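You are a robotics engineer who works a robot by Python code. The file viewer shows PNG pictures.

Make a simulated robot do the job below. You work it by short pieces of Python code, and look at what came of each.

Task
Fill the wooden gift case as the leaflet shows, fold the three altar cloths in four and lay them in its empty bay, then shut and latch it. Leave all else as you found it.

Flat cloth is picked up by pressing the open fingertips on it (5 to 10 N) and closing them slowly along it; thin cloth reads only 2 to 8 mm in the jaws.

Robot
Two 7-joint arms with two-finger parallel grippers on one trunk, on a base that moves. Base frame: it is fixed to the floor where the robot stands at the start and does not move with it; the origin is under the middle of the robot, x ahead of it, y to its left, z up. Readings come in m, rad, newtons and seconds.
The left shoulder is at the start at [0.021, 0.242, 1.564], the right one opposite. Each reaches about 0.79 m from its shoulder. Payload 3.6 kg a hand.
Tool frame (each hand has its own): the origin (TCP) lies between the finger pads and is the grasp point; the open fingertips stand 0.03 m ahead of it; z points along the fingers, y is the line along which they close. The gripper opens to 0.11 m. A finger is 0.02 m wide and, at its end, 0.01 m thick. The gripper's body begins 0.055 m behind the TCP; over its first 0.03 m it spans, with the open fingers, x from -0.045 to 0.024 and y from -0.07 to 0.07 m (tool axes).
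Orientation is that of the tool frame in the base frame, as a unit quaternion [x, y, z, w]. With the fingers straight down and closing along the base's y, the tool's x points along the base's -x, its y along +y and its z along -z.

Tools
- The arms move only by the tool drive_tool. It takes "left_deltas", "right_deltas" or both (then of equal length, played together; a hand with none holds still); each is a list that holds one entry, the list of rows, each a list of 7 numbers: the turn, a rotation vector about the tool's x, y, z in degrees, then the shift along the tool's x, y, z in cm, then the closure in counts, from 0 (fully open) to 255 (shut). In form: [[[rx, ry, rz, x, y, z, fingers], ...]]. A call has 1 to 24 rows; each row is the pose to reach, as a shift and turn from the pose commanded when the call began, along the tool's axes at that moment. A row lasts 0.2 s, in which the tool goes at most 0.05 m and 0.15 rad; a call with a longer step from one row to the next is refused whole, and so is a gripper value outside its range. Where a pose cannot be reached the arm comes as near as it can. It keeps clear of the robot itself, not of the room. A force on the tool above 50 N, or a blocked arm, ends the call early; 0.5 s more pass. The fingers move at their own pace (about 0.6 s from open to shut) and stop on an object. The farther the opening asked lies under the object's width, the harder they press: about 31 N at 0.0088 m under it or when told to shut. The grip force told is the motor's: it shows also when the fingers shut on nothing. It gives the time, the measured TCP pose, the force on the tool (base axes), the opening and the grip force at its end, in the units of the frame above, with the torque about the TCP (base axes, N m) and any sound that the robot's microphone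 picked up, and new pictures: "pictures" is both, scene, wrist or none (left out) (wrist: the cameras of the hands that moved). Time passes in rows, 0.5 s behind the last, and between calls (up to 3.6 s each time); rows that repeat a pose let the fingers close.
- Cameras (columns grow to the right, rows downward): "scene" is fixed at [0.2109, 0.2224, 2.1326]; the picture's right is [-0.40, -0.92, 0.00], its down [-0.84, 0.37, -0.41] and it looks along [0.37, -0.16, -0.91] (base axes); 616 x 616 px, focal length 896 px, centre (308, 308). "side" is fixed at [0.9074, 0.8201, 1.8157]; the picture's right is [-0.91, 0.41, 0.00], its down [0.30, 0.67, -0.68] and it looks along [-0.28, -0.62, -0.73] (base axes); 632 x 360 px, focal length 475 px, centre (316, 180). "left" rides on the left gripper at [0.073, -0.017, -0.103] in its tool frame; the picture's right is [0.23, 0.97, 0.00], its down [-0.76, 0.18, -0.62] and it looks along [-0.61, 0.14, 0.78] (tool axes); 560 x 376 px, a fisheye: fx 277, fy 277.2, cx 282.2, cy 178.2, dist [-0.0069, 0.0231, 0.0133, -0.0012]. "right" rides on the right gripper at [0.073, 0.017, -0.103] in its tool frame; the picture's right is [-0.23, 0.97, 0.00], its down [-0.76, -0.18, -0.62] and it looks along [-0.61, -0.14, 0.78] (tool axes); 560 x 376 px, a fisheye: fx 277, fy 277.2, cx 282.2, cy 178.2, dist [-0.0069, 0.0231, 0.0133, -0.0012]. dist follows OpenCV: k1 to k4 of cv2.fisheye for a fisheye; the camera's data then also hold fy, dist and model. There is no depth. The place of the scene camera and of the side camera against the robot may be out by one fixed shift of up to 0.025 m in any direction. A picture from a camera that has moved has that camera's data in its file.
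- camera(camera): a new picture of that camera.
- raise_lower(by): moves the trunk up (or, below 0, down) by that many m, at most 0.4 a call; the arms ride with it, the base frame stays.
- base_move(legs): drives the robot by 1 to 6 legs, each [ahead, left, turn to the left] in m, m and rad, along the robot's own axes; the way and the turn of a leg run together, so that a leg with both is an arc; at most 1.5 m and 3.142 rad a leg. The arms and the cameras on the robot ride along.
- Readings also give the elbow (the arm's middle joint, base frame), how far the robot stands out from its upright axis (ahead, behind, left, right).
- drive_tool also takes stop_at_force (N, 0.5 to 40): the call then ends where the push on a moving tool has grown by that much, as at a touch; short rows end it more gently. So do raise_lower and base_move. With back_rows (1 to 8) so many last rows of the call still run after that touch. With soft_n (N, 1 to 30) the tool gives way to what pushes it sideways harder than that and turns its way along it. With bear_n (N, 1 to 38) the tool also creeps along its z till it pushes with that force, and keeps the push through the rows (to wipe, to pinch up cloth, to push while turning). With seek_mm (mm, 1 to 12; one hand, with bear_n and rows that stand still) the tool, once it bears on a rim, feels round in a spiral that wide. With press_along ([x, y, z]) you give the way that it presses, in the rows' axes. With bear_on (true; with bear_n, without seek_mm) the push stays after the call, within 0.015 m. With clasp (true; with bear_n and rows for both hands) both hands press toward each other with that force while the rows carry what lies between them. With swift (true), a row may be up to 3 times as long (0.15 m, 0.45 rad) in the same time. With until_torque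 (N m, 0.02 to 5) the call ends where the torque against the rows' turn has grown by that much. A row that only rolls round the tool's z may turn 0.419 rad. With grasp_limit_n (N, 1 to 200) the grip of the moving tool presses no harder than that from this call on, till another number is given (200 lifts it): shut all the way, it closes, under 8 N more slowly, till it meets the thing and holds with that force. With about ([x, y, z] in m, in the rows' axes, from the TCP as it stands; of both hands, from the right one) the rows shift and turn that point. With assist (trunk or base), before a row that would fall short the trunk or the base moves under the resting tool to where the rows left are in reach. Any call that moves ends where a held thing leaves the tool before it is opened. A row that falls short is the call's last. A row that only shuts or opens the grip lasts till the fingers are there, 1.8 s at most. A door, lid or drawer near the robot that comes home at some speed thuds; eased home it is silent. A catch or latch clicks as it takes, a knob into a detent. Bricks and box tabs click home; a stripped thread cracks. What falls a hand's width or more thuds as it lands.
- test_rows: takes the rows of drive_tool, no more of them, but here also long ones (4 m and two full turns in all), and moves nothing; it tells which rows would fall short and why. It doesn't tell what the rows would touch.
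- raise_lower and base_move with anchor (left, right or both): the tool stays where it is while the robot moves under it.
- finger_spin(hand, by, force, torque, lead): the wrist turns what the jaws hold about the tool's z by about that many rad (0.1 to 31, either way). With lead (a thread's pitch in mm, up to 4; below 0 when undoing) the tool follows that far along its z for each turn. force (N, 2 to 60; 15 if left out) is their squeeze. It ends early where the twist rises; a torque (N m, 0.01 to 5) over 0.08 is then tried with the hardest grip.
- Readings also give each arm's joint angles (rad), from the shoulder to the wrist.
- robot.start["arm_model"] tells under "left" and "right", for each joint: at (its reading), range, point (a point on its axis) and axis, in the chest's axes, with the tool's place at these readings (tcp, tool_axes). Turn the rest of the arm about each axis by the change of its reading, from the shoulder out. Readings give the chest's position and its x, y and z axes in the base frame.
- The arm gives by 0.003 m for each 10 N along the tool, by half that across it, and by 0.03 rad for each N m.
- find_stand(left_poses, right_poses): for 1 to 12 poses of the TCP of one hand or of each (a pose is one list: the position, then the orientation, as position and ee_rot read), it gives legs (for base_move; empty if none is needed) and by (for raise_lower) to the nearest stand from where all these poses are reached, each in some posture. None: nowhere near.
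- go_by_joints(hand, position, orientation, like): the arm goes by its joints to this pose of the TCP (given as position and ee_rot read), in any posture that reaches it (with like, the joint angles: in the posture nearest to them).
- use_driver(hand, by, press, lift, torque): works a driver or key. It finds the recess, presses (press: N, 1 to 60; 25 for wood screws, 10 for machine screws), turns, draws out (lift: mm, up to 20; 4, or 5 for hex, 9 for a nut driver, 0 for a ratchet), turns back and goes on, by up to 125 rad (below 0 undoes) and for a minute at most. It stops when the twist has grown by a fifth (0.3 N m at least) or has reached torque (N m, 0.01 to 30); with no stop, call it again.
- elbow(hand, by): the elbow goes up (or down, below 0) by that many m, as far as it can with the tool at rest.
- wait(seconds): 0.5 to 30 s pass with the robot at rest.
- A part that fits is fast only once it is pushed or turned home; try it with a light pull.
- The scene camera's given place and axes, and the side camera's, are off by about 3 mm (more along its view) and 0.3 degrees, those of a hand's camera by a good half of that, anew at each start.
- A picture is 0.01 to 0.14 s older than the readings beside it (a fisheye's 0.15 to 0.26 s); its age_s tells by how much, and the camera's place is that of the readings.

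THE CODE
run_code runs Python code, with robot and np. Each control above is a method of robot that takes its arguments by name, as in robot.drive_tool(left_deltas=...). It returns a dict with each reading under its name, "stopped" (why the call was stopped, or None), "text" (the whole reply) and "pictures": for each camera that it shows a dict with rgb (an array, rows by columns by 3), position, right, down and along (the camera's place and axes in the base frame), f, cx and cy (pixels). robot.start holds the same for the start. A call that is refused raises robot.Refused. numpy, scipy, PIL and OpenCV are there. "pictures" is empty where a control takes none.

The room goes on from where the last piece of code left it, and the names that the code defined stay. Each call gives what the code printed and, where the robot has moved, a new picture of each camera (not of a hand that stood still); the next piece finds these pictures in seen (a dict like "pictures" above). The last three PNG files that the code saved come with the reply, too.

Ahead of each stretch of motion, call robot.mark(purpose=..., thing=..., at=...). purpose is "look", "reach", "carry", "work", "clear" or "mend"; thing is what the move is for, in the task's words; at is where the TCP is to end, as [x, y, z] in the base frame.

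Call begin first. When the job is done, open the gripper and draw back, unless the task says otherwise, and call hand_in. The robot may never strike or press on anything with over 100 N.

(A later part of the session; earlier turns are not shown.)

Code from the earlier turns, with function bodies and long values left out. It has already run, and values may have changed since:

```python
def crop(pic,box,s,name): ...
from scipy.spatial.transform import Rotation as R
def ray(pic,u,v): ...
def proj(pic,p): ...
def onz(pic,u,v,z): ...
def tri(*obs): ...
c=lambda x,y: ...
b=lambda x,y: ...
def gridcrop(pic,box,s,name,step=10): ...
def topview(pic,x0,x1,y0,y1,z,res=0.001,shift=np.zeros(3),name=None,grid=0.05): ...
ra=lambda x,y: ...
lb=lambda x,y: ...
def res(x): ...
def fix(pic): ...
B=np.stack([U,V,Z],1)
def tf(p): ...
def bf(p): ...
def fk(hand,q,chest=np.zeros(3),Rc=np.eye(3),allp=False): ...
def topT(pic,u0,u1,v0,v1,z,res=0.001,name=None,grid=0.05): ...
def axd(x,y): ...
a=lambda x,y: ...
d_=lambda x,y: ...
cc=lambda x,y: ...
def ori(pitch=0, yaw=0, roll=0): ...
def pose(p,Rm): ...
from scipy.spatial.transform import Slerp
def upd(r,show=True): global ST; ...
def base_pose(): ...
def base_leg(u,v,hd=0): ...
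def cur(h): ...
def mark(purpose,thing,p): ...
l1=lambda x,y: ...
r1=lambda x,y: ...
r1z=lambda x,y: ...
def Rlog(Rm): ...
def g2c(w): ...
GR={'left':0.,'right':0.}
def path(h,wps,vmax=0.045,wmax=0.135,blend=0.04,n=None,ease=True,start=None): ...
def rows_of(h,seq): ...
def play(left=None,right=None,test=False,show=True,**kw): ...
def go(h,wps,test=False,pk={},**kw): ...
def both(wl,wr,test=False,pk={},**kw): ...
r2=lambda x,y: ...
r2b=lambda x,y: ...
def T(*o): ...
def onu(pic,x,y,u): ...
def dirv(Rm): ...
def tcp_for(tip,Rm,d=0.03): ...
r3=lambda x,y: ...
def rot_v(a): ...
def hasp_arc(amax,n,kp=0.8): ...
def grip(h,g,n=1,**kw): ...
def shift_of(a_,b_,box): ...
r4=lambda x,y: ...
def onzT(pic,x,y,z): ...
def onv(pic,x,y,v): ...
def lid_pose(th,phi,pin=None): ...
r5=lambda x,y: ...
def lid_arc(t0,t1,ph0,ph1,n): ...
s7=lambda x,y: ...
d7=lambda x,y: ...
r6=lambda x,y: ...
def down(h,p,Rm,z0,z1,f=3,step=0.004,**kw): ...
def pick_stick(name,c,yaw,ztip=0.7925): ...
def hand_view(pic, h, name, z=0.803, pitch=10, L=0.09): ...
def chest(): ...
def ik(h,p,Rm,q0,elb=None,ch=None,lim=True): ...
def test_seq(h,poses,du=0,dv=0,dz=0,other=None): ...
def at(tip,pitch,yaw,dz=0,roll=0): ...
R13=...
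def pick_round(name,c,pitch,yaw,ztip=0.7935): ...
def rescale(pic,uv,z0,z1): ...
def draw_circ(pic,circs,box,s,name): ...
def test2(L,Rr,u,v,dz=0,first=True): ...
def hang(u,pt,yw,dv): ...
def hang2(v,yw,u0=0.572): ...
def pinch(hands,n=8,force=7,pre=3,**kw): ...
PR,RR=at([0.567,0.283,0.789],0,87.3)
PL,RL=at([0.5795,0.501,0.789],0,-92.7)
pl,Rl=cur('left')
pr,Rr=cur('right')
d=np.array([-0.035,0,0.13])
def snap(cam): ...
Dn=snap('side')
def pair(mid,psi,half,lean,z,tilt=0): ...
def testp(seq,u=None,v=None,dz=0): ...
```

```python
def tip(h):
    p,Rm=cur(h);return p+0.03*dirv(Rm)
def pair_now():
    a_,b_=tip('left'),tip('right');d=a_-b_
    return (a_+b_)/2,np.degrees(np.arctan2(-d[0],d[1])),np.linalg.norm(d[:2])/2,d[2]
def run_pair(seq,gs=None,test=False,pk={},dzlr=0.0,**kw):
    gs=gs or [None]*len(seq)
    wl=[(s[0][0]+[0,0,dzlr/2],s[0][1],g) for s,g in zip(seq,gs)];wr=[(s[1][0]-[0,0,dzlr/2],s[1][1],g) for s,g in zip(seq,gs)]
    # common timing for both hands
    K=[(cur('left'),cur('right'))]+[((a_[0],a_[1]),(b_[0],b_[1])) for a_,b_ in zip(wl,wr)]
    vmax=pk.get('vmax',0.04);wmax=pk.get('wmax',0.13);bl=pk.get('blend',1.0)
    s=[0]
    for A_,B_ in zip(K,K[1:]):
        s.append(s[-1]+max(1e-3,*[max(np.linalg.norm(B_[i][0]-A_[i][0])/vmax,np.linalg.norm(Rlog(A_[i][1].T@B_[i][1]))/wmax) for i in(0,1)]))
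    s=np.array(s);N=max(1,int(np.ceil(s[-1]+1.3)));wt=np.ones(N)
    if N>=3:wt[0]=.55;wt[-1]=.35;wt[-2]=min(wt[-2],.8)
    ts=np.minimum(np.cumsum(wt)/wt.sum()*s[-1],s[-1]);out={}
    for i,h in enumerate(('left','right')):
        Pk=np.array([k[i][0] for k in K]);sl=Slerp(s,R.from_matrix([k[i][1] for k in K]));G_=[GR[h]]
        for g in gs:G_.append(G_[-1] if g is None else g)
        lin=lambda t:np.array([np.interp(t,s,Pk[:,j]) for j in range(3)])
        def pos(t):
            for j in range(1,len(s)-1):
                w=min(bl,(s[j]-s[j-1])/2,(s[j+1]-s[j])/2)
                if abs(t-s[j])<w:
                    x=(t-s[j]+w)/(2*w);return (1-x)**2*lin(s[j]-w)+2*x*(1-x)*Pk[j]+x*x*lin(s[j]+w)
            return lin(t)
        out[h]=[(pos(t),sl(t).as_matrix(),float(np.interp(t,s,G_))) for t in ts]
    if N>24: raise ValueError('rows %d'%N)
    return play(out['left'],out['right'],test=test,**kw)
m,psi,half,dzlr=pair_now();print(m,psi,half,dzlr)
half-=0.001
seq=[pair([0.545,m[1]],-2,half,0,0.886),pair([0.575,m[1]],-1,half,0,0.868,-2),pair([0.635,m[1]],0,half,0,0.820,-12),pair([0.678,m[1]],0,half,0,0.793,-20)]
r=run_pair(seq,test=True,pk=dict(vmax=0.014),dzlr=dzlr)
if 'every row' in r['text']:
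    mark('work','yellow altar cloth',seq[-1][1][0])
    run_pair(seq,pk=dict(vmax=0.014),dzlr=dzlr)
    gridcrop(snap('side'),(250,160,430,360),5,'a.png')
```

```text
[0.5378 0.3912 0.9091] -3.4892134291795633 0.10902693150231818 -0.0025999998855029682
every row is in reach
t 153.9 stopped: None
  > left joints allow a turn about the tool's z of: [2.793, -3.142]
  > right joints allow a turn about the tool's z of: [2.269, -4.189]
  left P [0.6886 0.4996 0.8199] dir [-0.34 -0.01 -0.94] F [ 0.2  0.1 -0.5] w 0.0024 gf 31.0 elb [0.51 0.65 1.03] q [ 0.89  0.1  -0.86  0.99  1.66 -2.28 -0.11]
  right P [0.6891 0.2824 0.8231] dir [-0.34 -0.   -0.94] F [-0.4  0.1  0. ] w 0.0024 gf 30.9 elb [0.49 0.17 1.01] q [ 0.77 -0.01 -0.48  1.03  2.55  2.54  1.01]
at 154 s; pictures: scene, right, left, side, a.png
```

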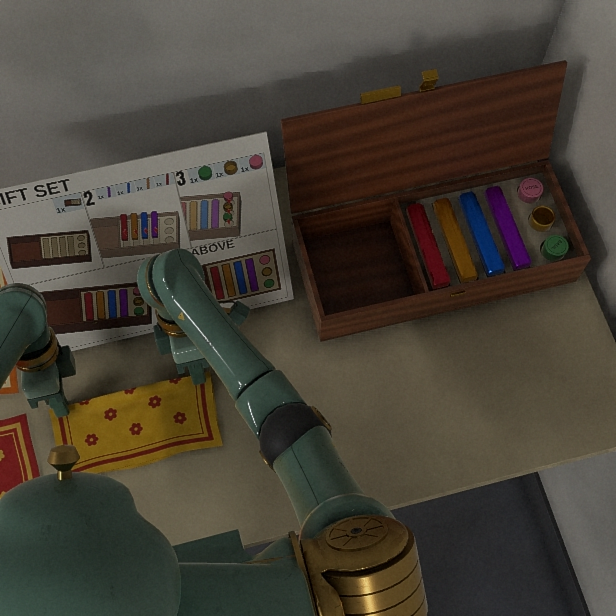

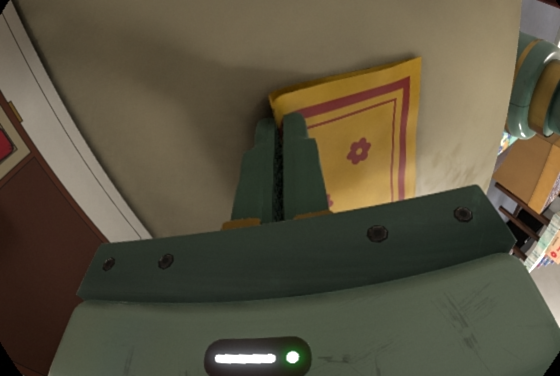

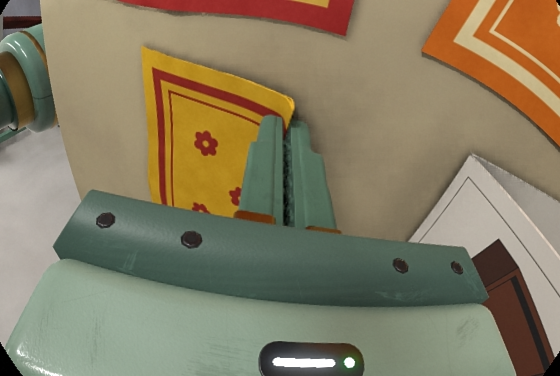

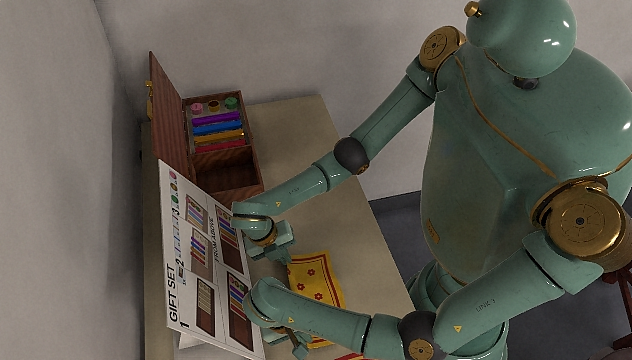

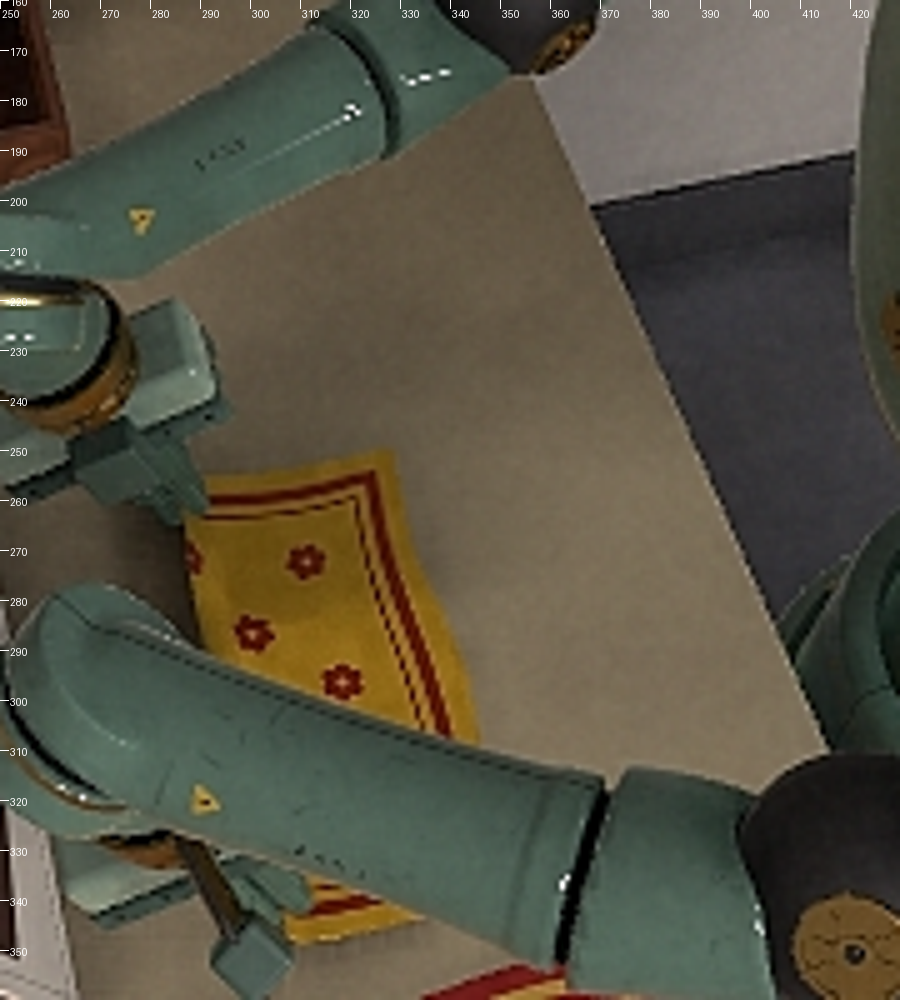

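```python
def grip2(g,n=1,**kw):
    rows=lambda h:[[[0,0,0,0,0,0,float(x)] for x in np.linspace(GR[h],g,n+1)[1:]]]
    r=upd(robot.drive_tool(left_deltas=rows('left'),right_deltas=rows('right'),**kw));GR['left']=GR['right']=g;return r
m,psi,half,dzlr=pair_now()
C=np.array([0.635,0.391])
seq=[pair([0.688,m[1]],0,half,0,0.83,-15),pair([0.645,m[1]],45,0.08,8,0.86),pair(C,90,0.043,15,0.84)]
gs=[g2c(0.036),g2c(0.04),g2c(0.04)]
r=run_pair(seq,gs,test=True)
if 'every row' in r['text']:
    mark('clear','yellow altar cloth',seq[0][1][0])
    grip2(g2c(0.032),2)
    mark('reach','yellow altar cloth',seq[-1][1][0])
    run_pair(seq,gs,pk=dict(vmax=0.03))
    Ra=snap('right');La=snap('left')
    topT(Ra,0.52,0.76,0.22,0.56,0.784,0.0004,'a.png',0.02);topT(La,0.52,0.76,0.22,0.56,0.784,0.0004,'b.png',0.02)
```

```text
every row is in reach
t 154.6 stopped: None
  > left joints allow a turn about the tool's z of: [2.793, -3.142]
  > right joints allow a turn about the tool's z of: [2.269, -4.189]
  left P [0.6885 0.4999 0.8198] dir [-0.34 -0.   -0.94] F [-0.   0.3 -0.2] w 0.0324 gf 0.0 elb [0.51 0.65 1.03] q [ 0.89  0.11 -0.86  0.99  1.66 -2.28 -0.11]
  right P [0.6891 0.2827 0.8231] dir [-0.34 -0.   -0.94] F [-0.3  0.   0.1] w 0.0324 gf 0.1 elb [0.49 0.17 1.01] q [ 0.77 -0.01 -0.48  1.03  2.55  2.54  1.01]
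t 159.0 stopped: None
  > left joints allow a turn about the tool's z of: [3.491, -1.222]
  > right joints allow a turn about the tool's z of: [1.571, -2.793]
  left P [0.5848 0.3895 0.8687] dir [ 0.26  0.01 -0.97] F [ 0.3  0.7 -0.2] w 0.0392 gf 0.1 elb [0.42 0.64 0.97] q [ 0.57  0.09 -1.07  1.84  1.11 -2.37  2.02]
  right P [0.6851 0.3911 0.8688] dir [-0.26 -0.   -0.96] F [-0.7 -0.1 -0.2] w 0.0392 gf 0.1 elb [0.5  0.23 1.03] q [ 0.86 -0.17 -0.64  1.02  2.63  2.52 -0.32]
at 159 s; pictures: scene, right, left, side, a.png, b.png
```

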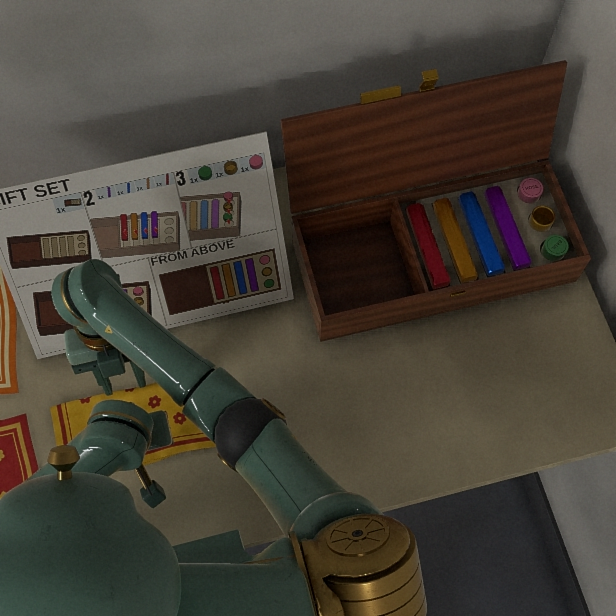

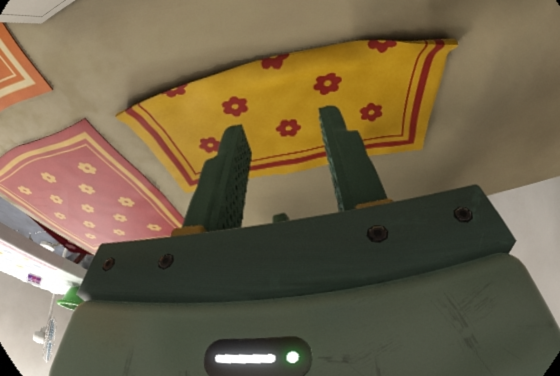

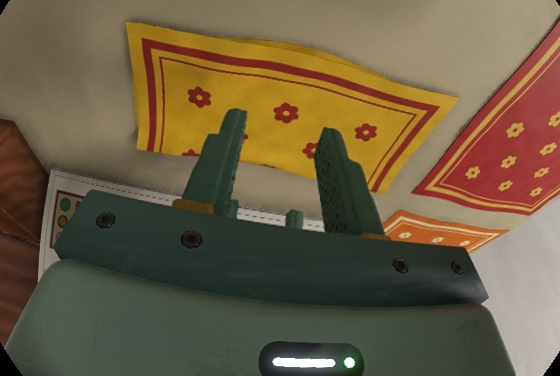

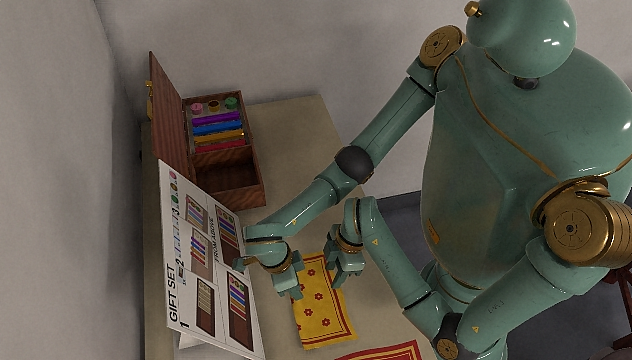

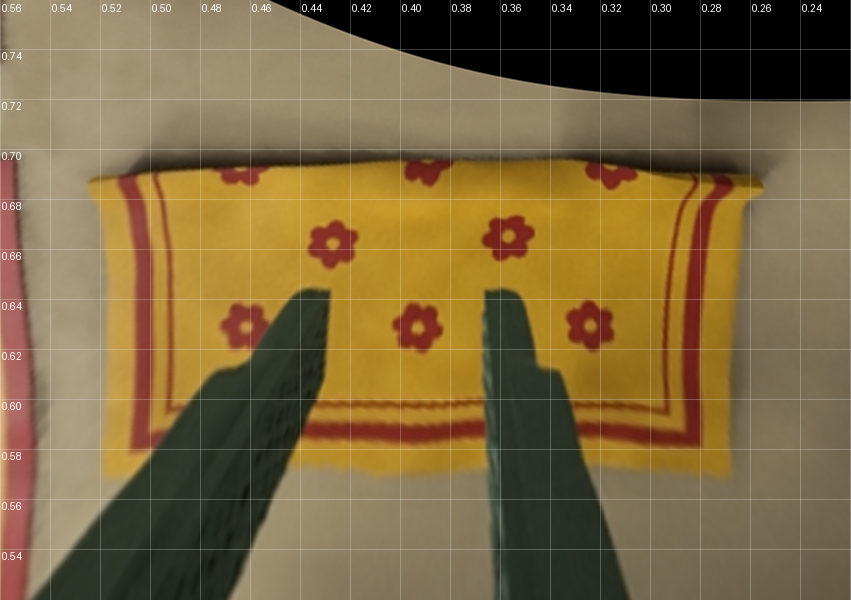

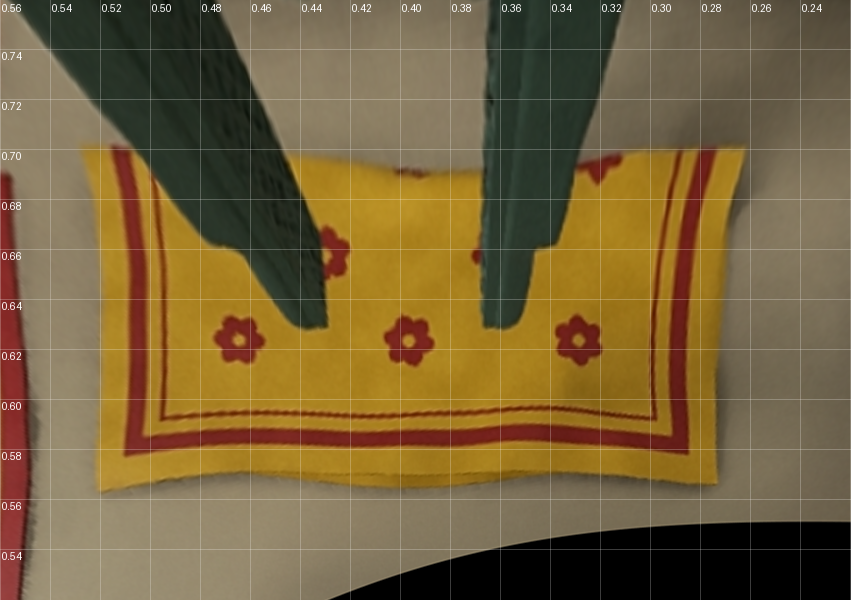

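```python
C=np.array([0.633,0.395])
for lean in(8,10,12,15):
    seq=[pair(C,90,0.041,lean,0.81),pair(C,90,0.041,lean,0.783),pair(C,90,0.041,lean,0.90),pair(C,45,0.041,lean,0.96),pair(C+[0.02,-0.04],0,0.041,lean,0.99,10)]
    print(lean,testp(seq)[:300])
for bv in(0.04,0.08,0.12):
  for lean in(10,12):
    o=np.array([0.237-base_pose()[0],bv-base_pose()[1]])
    pre=[pair(C+o,90,0.041,lean,0.90),pair(C+o,45,0.041,lean,0.96),pair(C+o+[0.02,-0.04],0,0.041,lean,0.99,10)]
    seq=pre+[pair([0.84,-0.007],0,0.041,lean,0.99,20),pair([0.855,-0.007],0,0.041,lean,0.90,20),pair([0.80,-0.007],0,0.041,lean,0.85,12),pair([0.735,-0.007],0,0.041,lean,0.80,0),pair([0.735,-0.007],0,0.041,lean,0.90,0)]
    print(bv,lean,testp(seq,0.237,bv)[:400])
```

```text
8 every row is in reach
10 every row is in reach
12 every row is in reach
15 every row is in reach
0.04 10 every row is in reach
0.04 12 every row is in reach
0.08 10 every row is in reach
0.08 12 every row is in reach
0.12 10 every row is in reach
0.12 12 every row is in reach
at 159 s; pictures: scene, side
```

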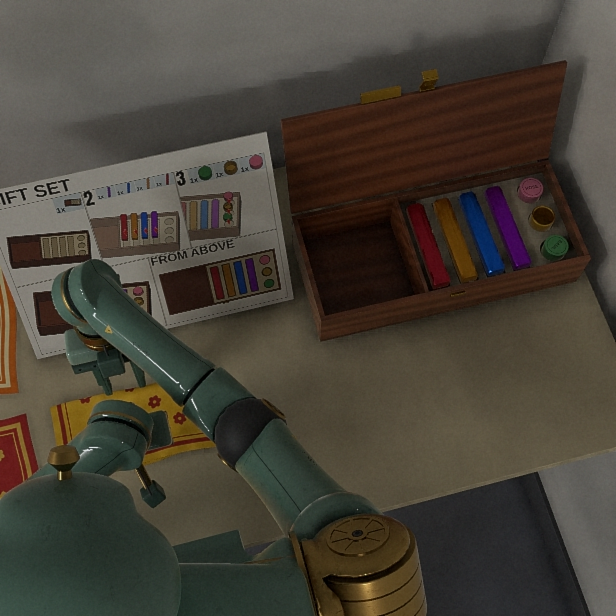

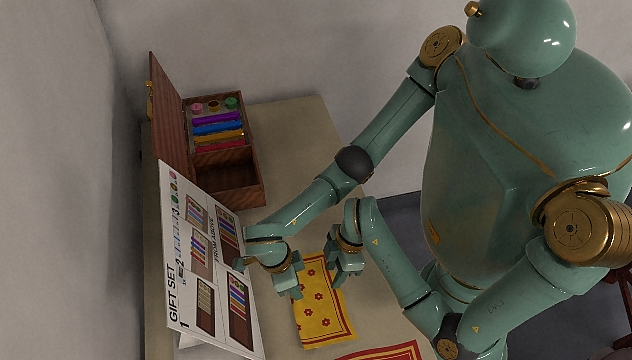

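```python
L_,R_=pair([0.633,0.395],90,0.041,10,0.790)
L_=(L_[0]+[0,0.002,-0.001],L_[1]);R_=(R_[0]+[0,-0.002,0.002],R_[1])
mark('reach','yellow altar cloth',R_[0])
up=lambda X,dz:(X[0]+[0,0,dz],X[1])
run_pair([(up(L_,0.018),up(R_,0.018)),(L_,R_)],[g2c(0.044),None],pk=dict(vmax=0.025))
mark('work','yellow altar cloth',R_[0]-[0,0,0.006])
pinch(['left','right'],pre=2)
gridcrop(snap('right'),(100,20,480,230),3.5,'a.png',20);gridcrop(snap('left'),(100,20,480,230),3.5,'b.png',20)
```

```text
t 160.3 stopped: None
  > left joints allow a turn about the tool's z of: [5.236, -1.396]
  > right joints allow a turn about the tool's z of: [0.175, -2.967]
  left P [0.5865 0.3978 0.8184] dir [ 0.18 -0.   -0.98] F [ 0.1 -0.3 -0.2] w 0.0432 gf 0.0 elb [0.42 0.65 0.97] q [ 0.56  0.13 -1.09  1.71  1.04 -2.13  1.85]
  right P [0.6789 0.3936 0.8217] dir [-0.17 -0.   -0.98] F [-0.3  0.5 -0.3] w 0.0432 gf 0.0 elb [0.47 0.24 1.01] q [ 0.72 -0.21 -0.55  1.04  2.57  2.28 -0.23]
t 163.0 stopped: None
  > left joints allow a turn about the tool's z of: [5.236, -0.524]
  > right joints allow a turn about the tool's z of: [0.0, -2.967]
  left P [0.5878 0.3964 0.8122] dir [ 0.18 -0.   -0.98] F [0.1 0.2 7.1] w 0.0036 gf 30.4 elb [0.42 0.65 0.97] q [ 0.56  0.12 -1.09  1.68  1.03 -2.09  1.83]
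  right P [0.6776 0.3936 0.8145] dir [-0.17  0.   -0.99] F [-0.9 -1.5  8.2] w 0.002 gf 30.3 elb [0.46 0.24 1.01] q [ 0.71 -0.22 -0.53  1.02  2.57  2.24 -0.22]
at 163 s; pictures: scene, right, left, side, a.png, b.png
```

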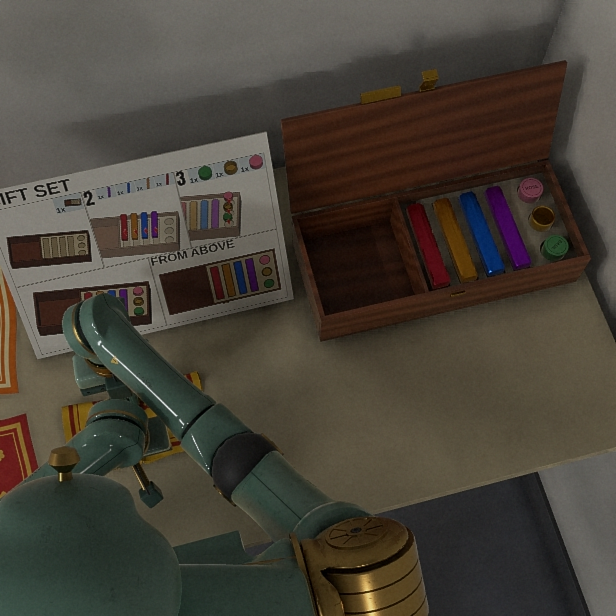

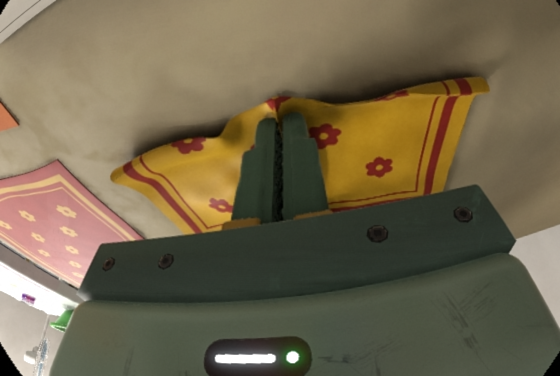

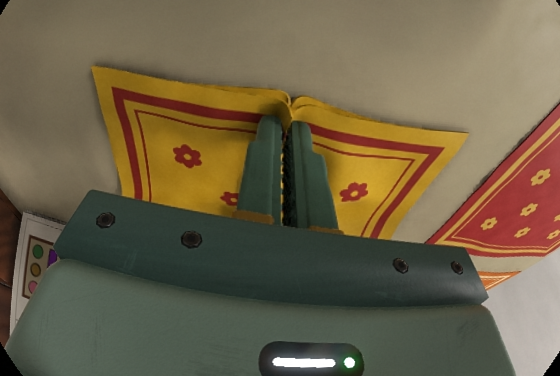

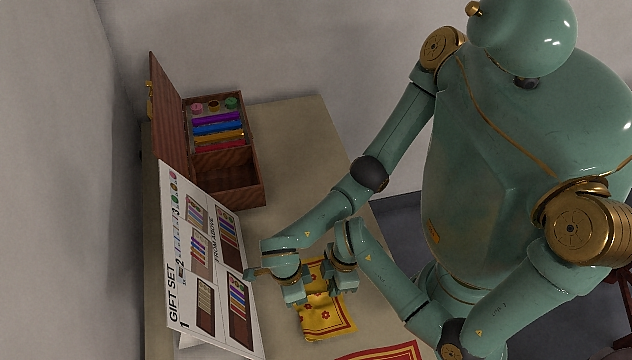

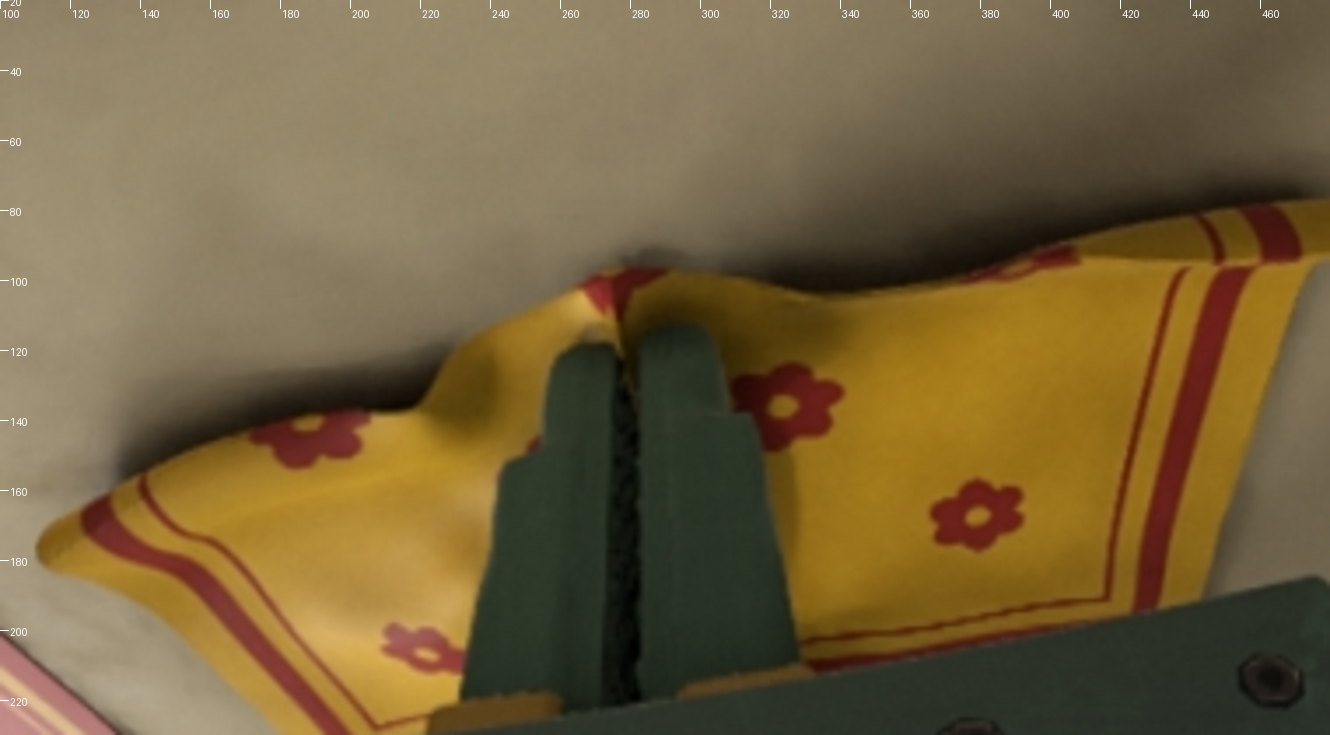

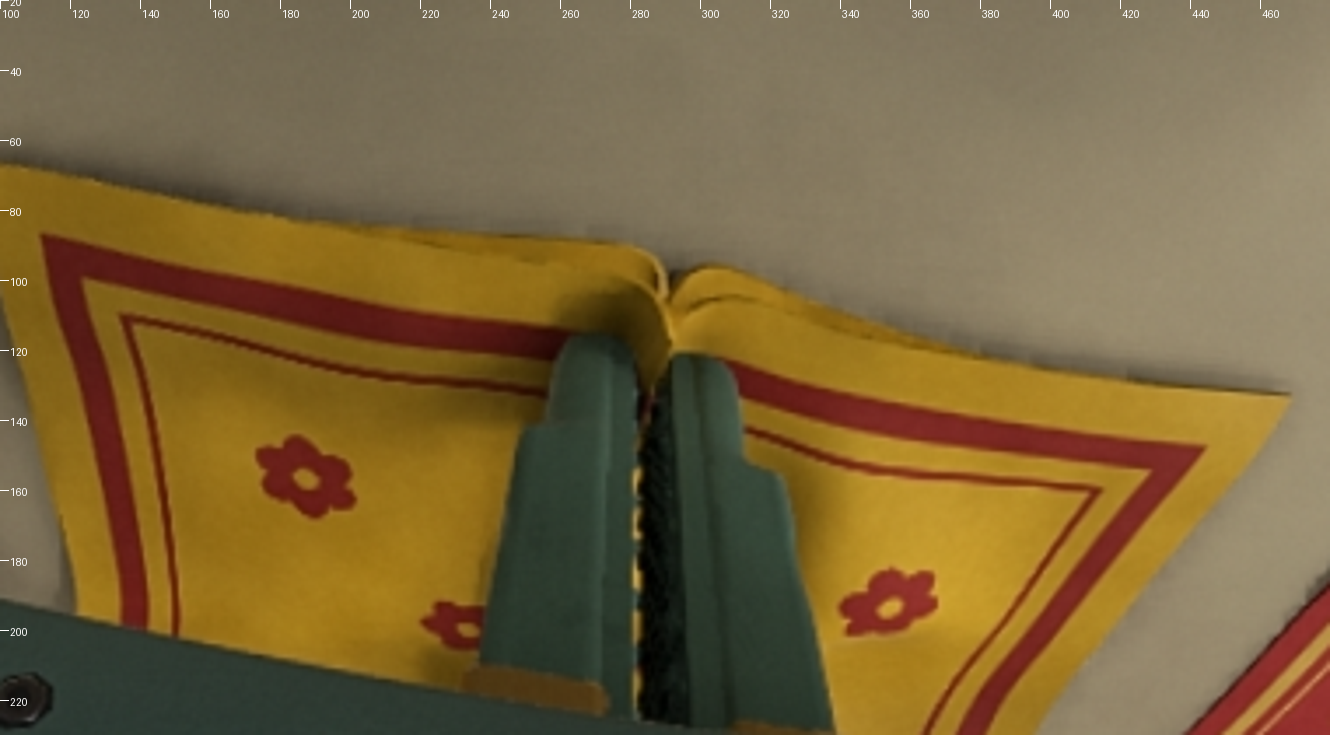

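```python
m,psi,half,dzlr=pair_now();print(m,psi,half,dzlr)
seq=[pair(m,90,half,10,0.83),pair(m,90,half,10,0.905),pair(m+[0,-0.005,0],60,half,10,0.95),pair(m+[0,-0.01,0],30,half,10,0.98,4),pair(m+[0.02,-0.015,0],0,half,10,1.0,10)]
r=run_pair(seq,test=True,pk=dict(vmax=0.024),dzlr=dzlr)
if 'every row' in r['text']:
    mark('work','yellow altar cloth',seq[-1][1][0])
    run_pair(seq,pk=dict(vmax=0.024),dzlr=dzlr)
    gridcrop(snap('right'),(180,0,380,170),5,'a.png',20);gridcrop(snap('left'),(180,0,380,170),5,'b.png',20)
    gridcrop(snap('side'),(250,130,430,360),5,'c.png')
```

```text
[0.6328 0.395  0.7838] 88.19279179836354 0.039738707420828204 -0.0022578952136333985
every row is in reach
t 167.2 stopped: None
  > left joints allow a turn about the tool's z of: [3.84, -2.443]
  > right joints allow a turn about the tool's z of: [1.571, -4.538]
  left P [0.6489 0.4251 1.0255] dir [ 0.17 -0.17 -0.97] F [-0.   0.2 -0.8] w 0.0032 gf 30.5 elb [0.53 0.7  1.07] q [ 1.05  0.27 -0.96  1.93  1.87 -2.43  0.62]
  right P [0.6487 0.3354 1.0268] dir [ 0.16  0.17 -0.97] F [-0.2  0.4 -0.1] w 0.002 gf 30.3 elb [0.5  0.1  1.03] q [ 0.87  0.23 -0.73  1.99  2.63  2.88  1.34]
at 168 s; pictures: scene, right, left, side, a.png, b.png, c.png
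```

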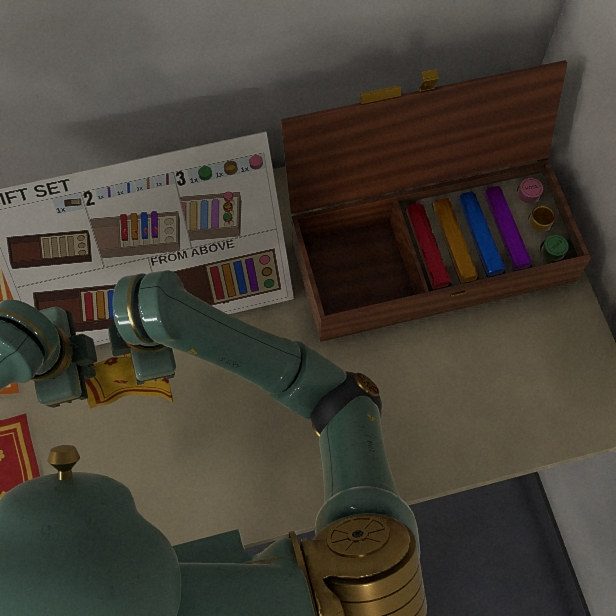

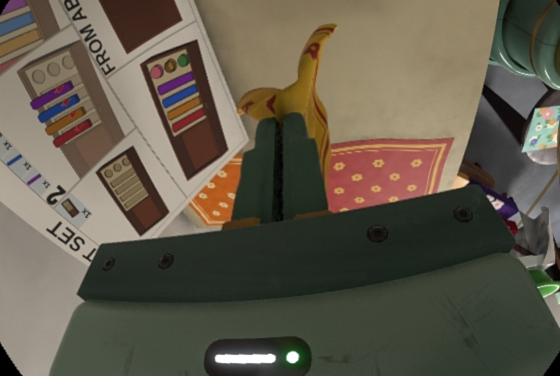

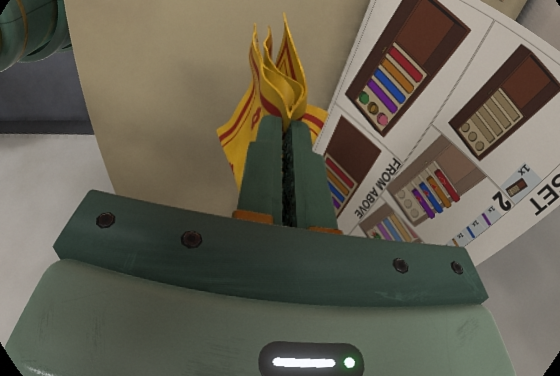

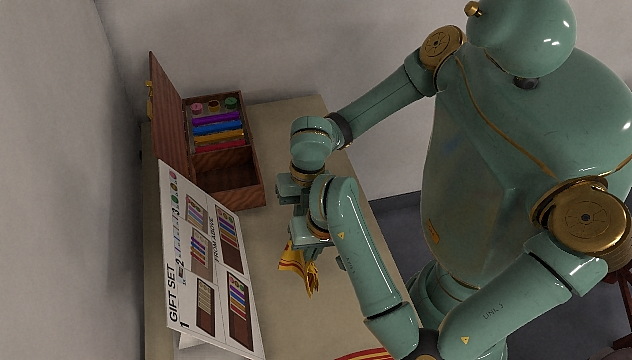

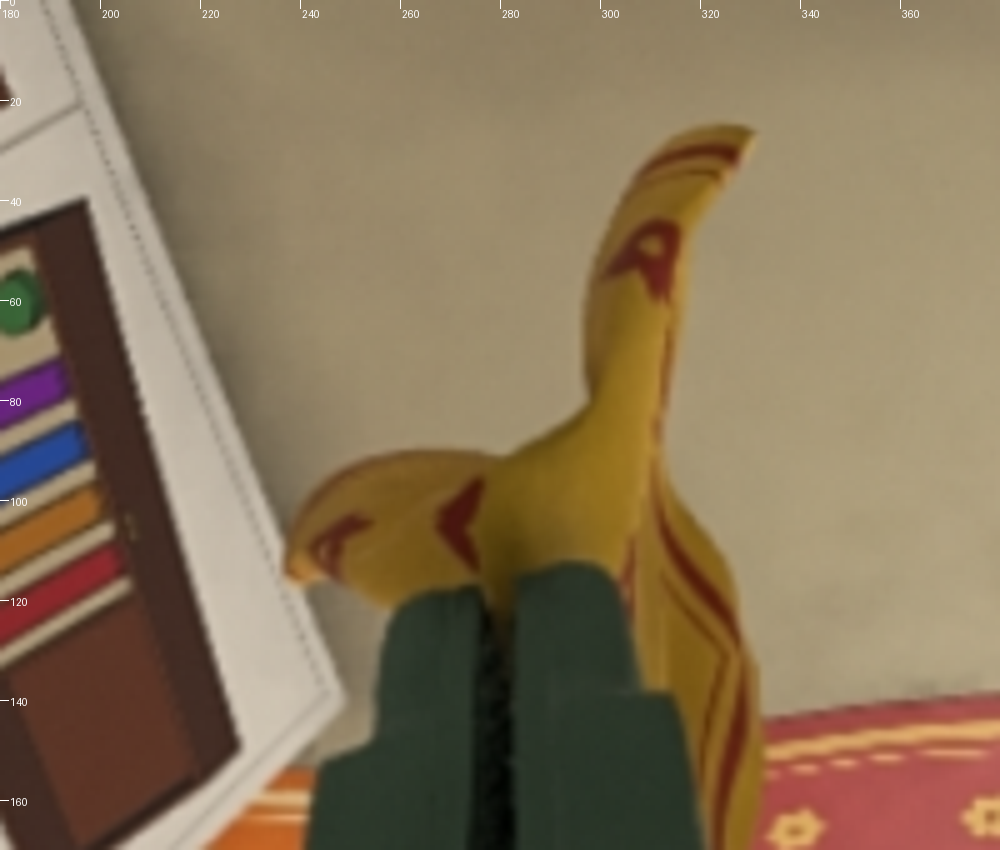

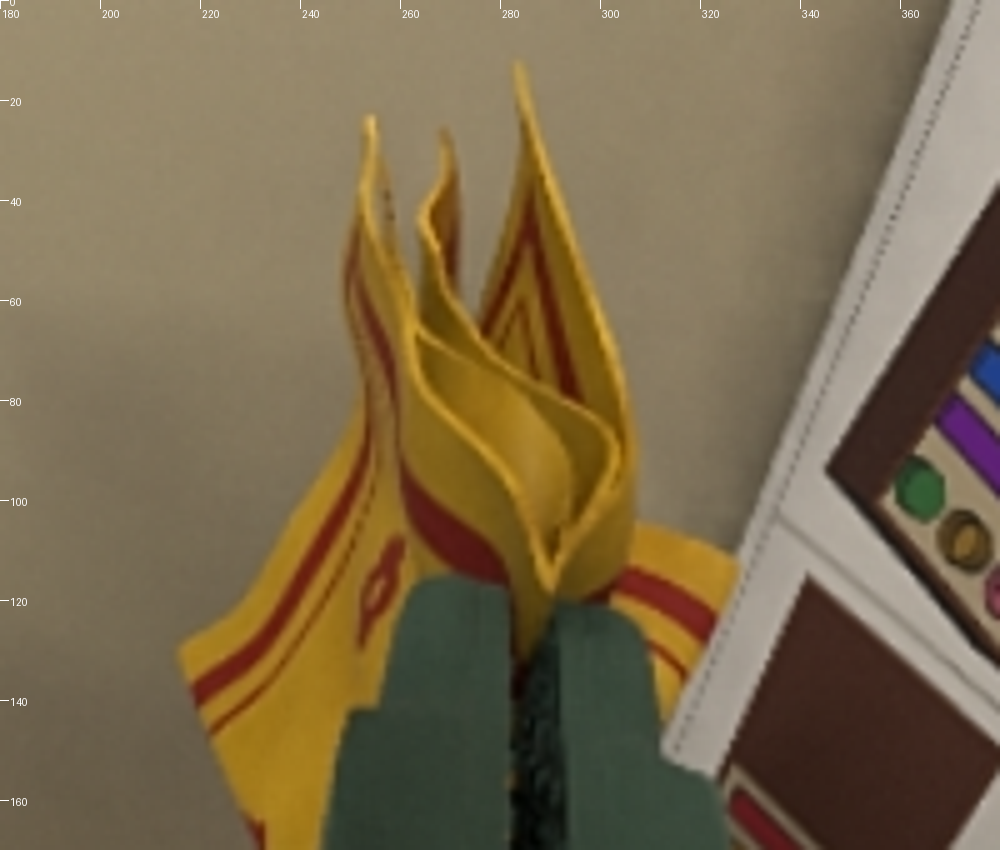

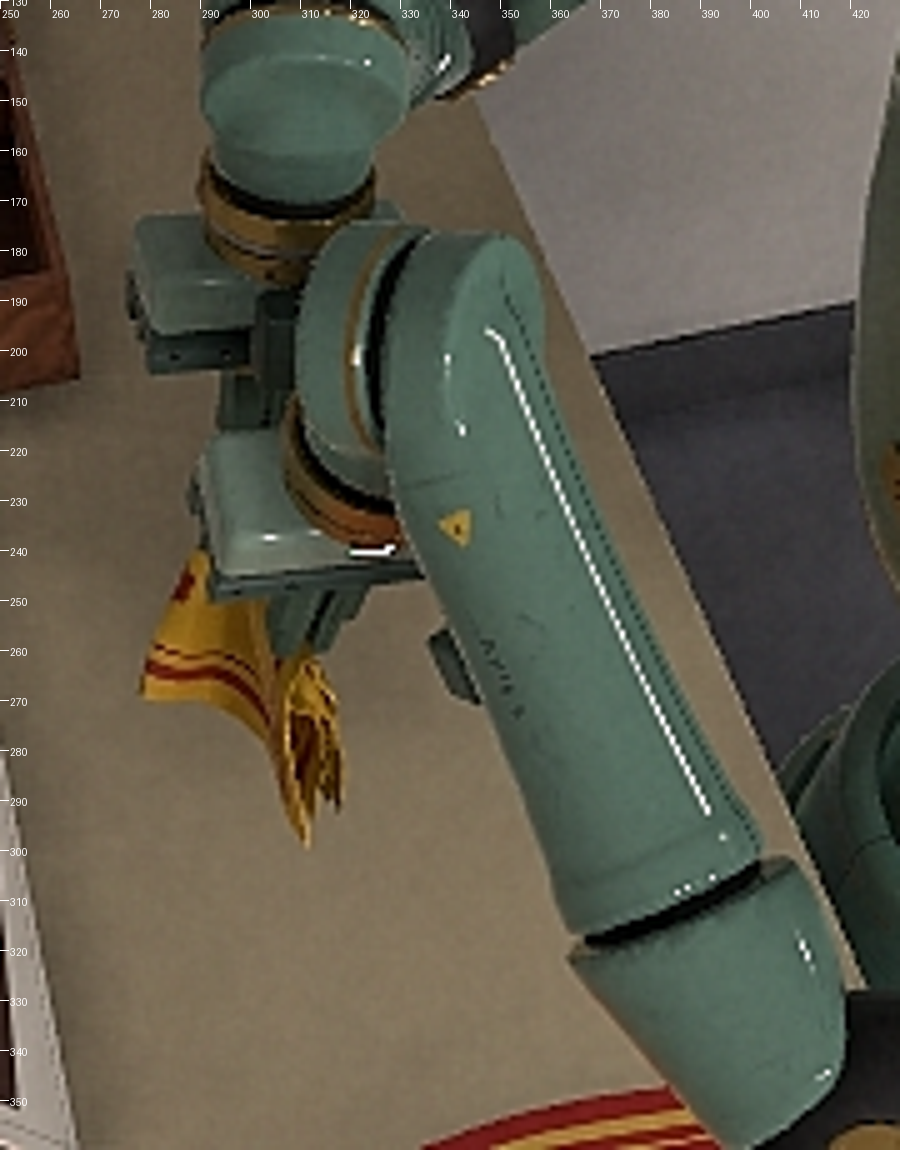

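```python
Ra=snap('right');La=snap('left');Dn=snap('side');Sn=snap('scene')
m,psi,half,dzlr=pair_now();print(m)
print('near folded',T((Ra,330.5,27),(La,215.5,131))[0]-m)
print('far folded',T((Ra,237,114),(La,328,114))[0]-m, T((Ra,237,114),(Dn,278,269)))
print('free',T((La,284,12),(Dn,311.5,299.5))[0]-m,T((La,254,23),(Dn,317.5,292))[0]-m)
o=np.array([0.237-base_pose()[0],0.10-base_pose()[1]])
for tl in(25,32,38):
    seq=[pair(m[:2]+o,0,half,10,1.0,10),pair([0.84,-0.007],0,half,10,0.99,tl),pair([0.865,-0.007],0,half,10,0.90,tl),pair([0.82,-0.007],0,half,10,0.87,tl-5),pair([0.735,-0.007],0,half,10,0.80,0),pair([0.735,-0.007],0,half,10,0.90,0)]
    print(tl,testp(seq,0.237,0.10)[:400])
topT(Sn,0.68,0.90,-0.12,0.12,0.866,0.0003,'a.png',0.02)
topT(R13,0.68,0.90,-0.12,0.12,0.866,0.0003,'b.png',0.02)
```

```text
[0.6538 0.3802 0.997 ]
near folded [-0.0329 -0.0571 -0.1135]
far folded [ 0.0631  0.0003 -0.0833] (array([0.7136, 0.381 , 0.9143]), [0.003, 0.003])
free [ 0.0039  0.0817 -0.0979] [-0.0147  0.0654 -0.1051]
25 every row is in reach
32 every row is in reach
38 every row is in reach
at 168 s; pictures: scene, side, a.png, b.png
```

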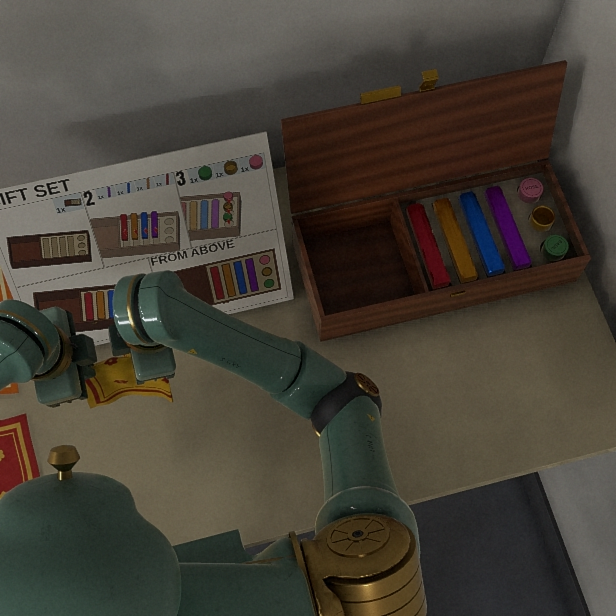

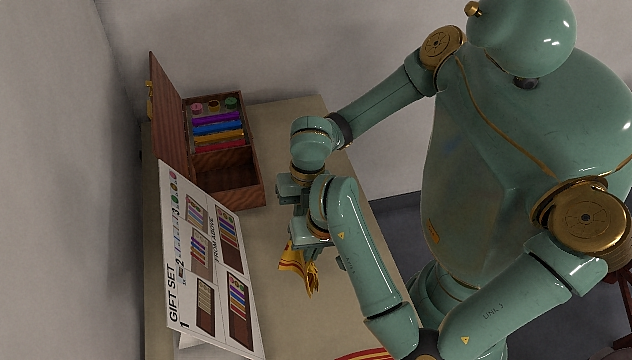

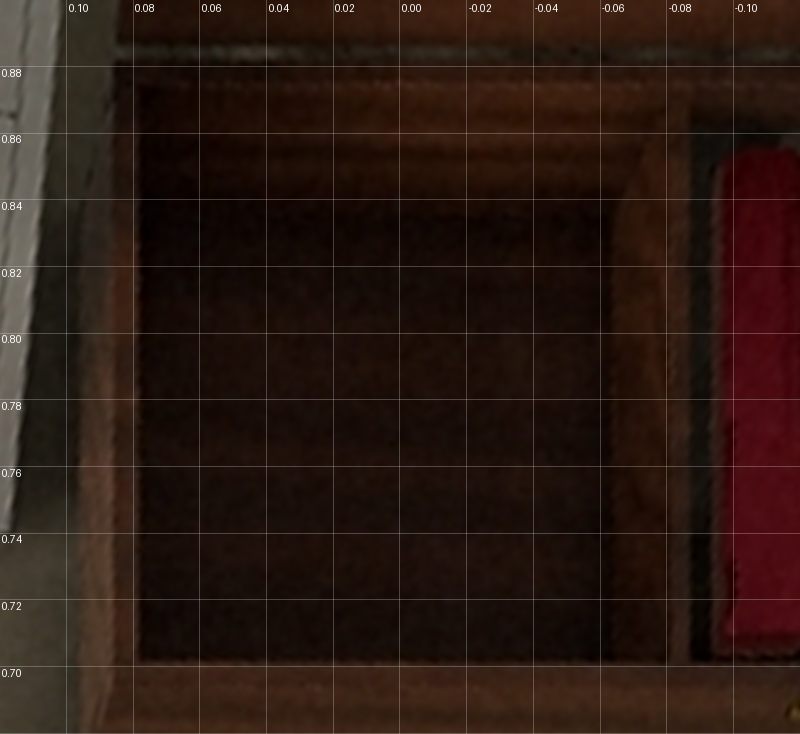

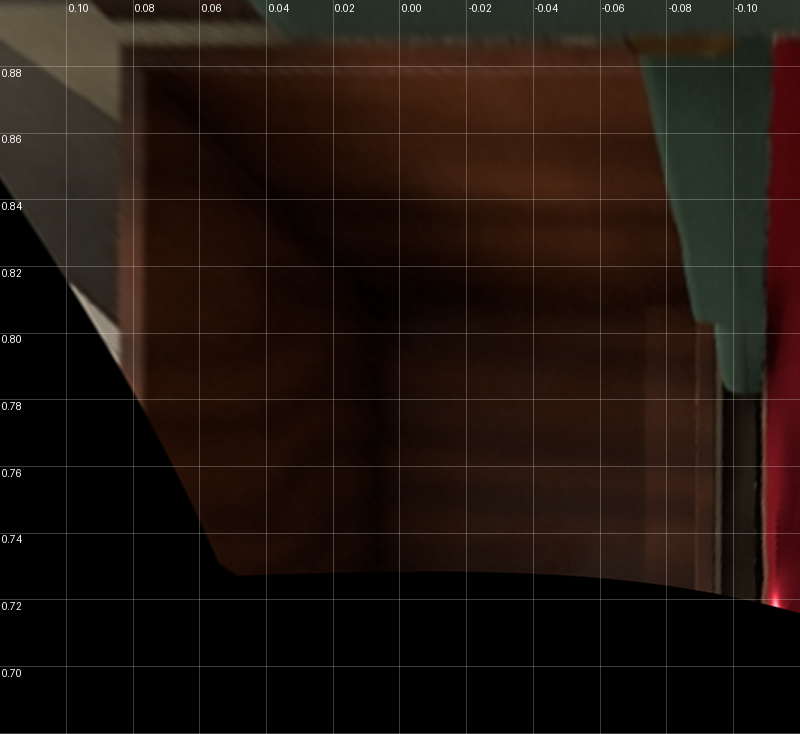

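```python
mark('carry','yellow altar cloth',[0.735,-0.056,0.83])
upd(robot.base_move(legs=[base_leg(0.237,0.09)]));print(base_pose())
m,psi,half,dzlr=pair_now()
seq=[pair([0.79,-0.005],0,half,10,0.995,24),pair([0.835,-0.012],0,half,10,0.955,32)]
r=run_pair(seq,test=True,pk=dict(vmax=0.025),dzlr=dzlr)
if 'every row' in r['text']:
    run_pair(seq,pk=dict(vmax=0.025),dzlr=dzlr)
    gridcrop(snap('right'),(130,0,430,200),4,'a.png',20);gridcrop(snap('left'),(130,0,430,200),4,'b.png',20)
    gridcrop(snap('side'),(150,80,300,230),6,'c.png')
```

```text
t 170.8 stopped: None
  left P [0.6707 0.1127 1.025 ] dir [ 0.17 -0.17 -0.97] F [-0.   0.3 -0.5] w 0.0032 gf 30.9 elb [0.55 0.39 1.07] q [ 1.05  0.27 -0.96  1.93  1.88 -2.43  0.62]
  right P [0.6698 0.023  1.0272] dir [ 0.16  0.17 -0.97] F [-0.8  0.8 -0.4] w 0.002 gf 30.3 elb [ 0.52 -0.21  1.03] q [ 0.87  0.23 -0.73  2.    2.63  2.88  1.34]
(np.float64(0.23848264445330328), np.float64(0.08185333404669193), np.float64(0.016196380341417224))
every row is in reach
t 173.7 stopped: None
  > left joints allow a turn about the tool's z of: [3.142, -2.094]
  > right joints allow a turn about the tool's z of: [0.698, -4.363]
  left P [0.8195 0.0327 0.9798] dir [ 0.52 -0.17 -0.84] F [ 0.2 -0.2 -0.2] w 0.0032 gf 30.9 elb [0.56 0.29 1.07] q [ 1.04 -0.03 -0.98  1.32  0.92 -1.71 -0.11]
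  right P [ 0.819  -0.0575  0.9809] dir [ 0.52  0.17 -0.84] F [-0.7  0.7 -0.5] w 0.002 gf 30.2 elb [ 0.48 -0.13  0.99] q [ 0.63 -0.08 -0.13  1.69  2.55  2.03  1.03]
at 174 s; pictures: scene, right, left, side, a.png, b.png, c.png
```

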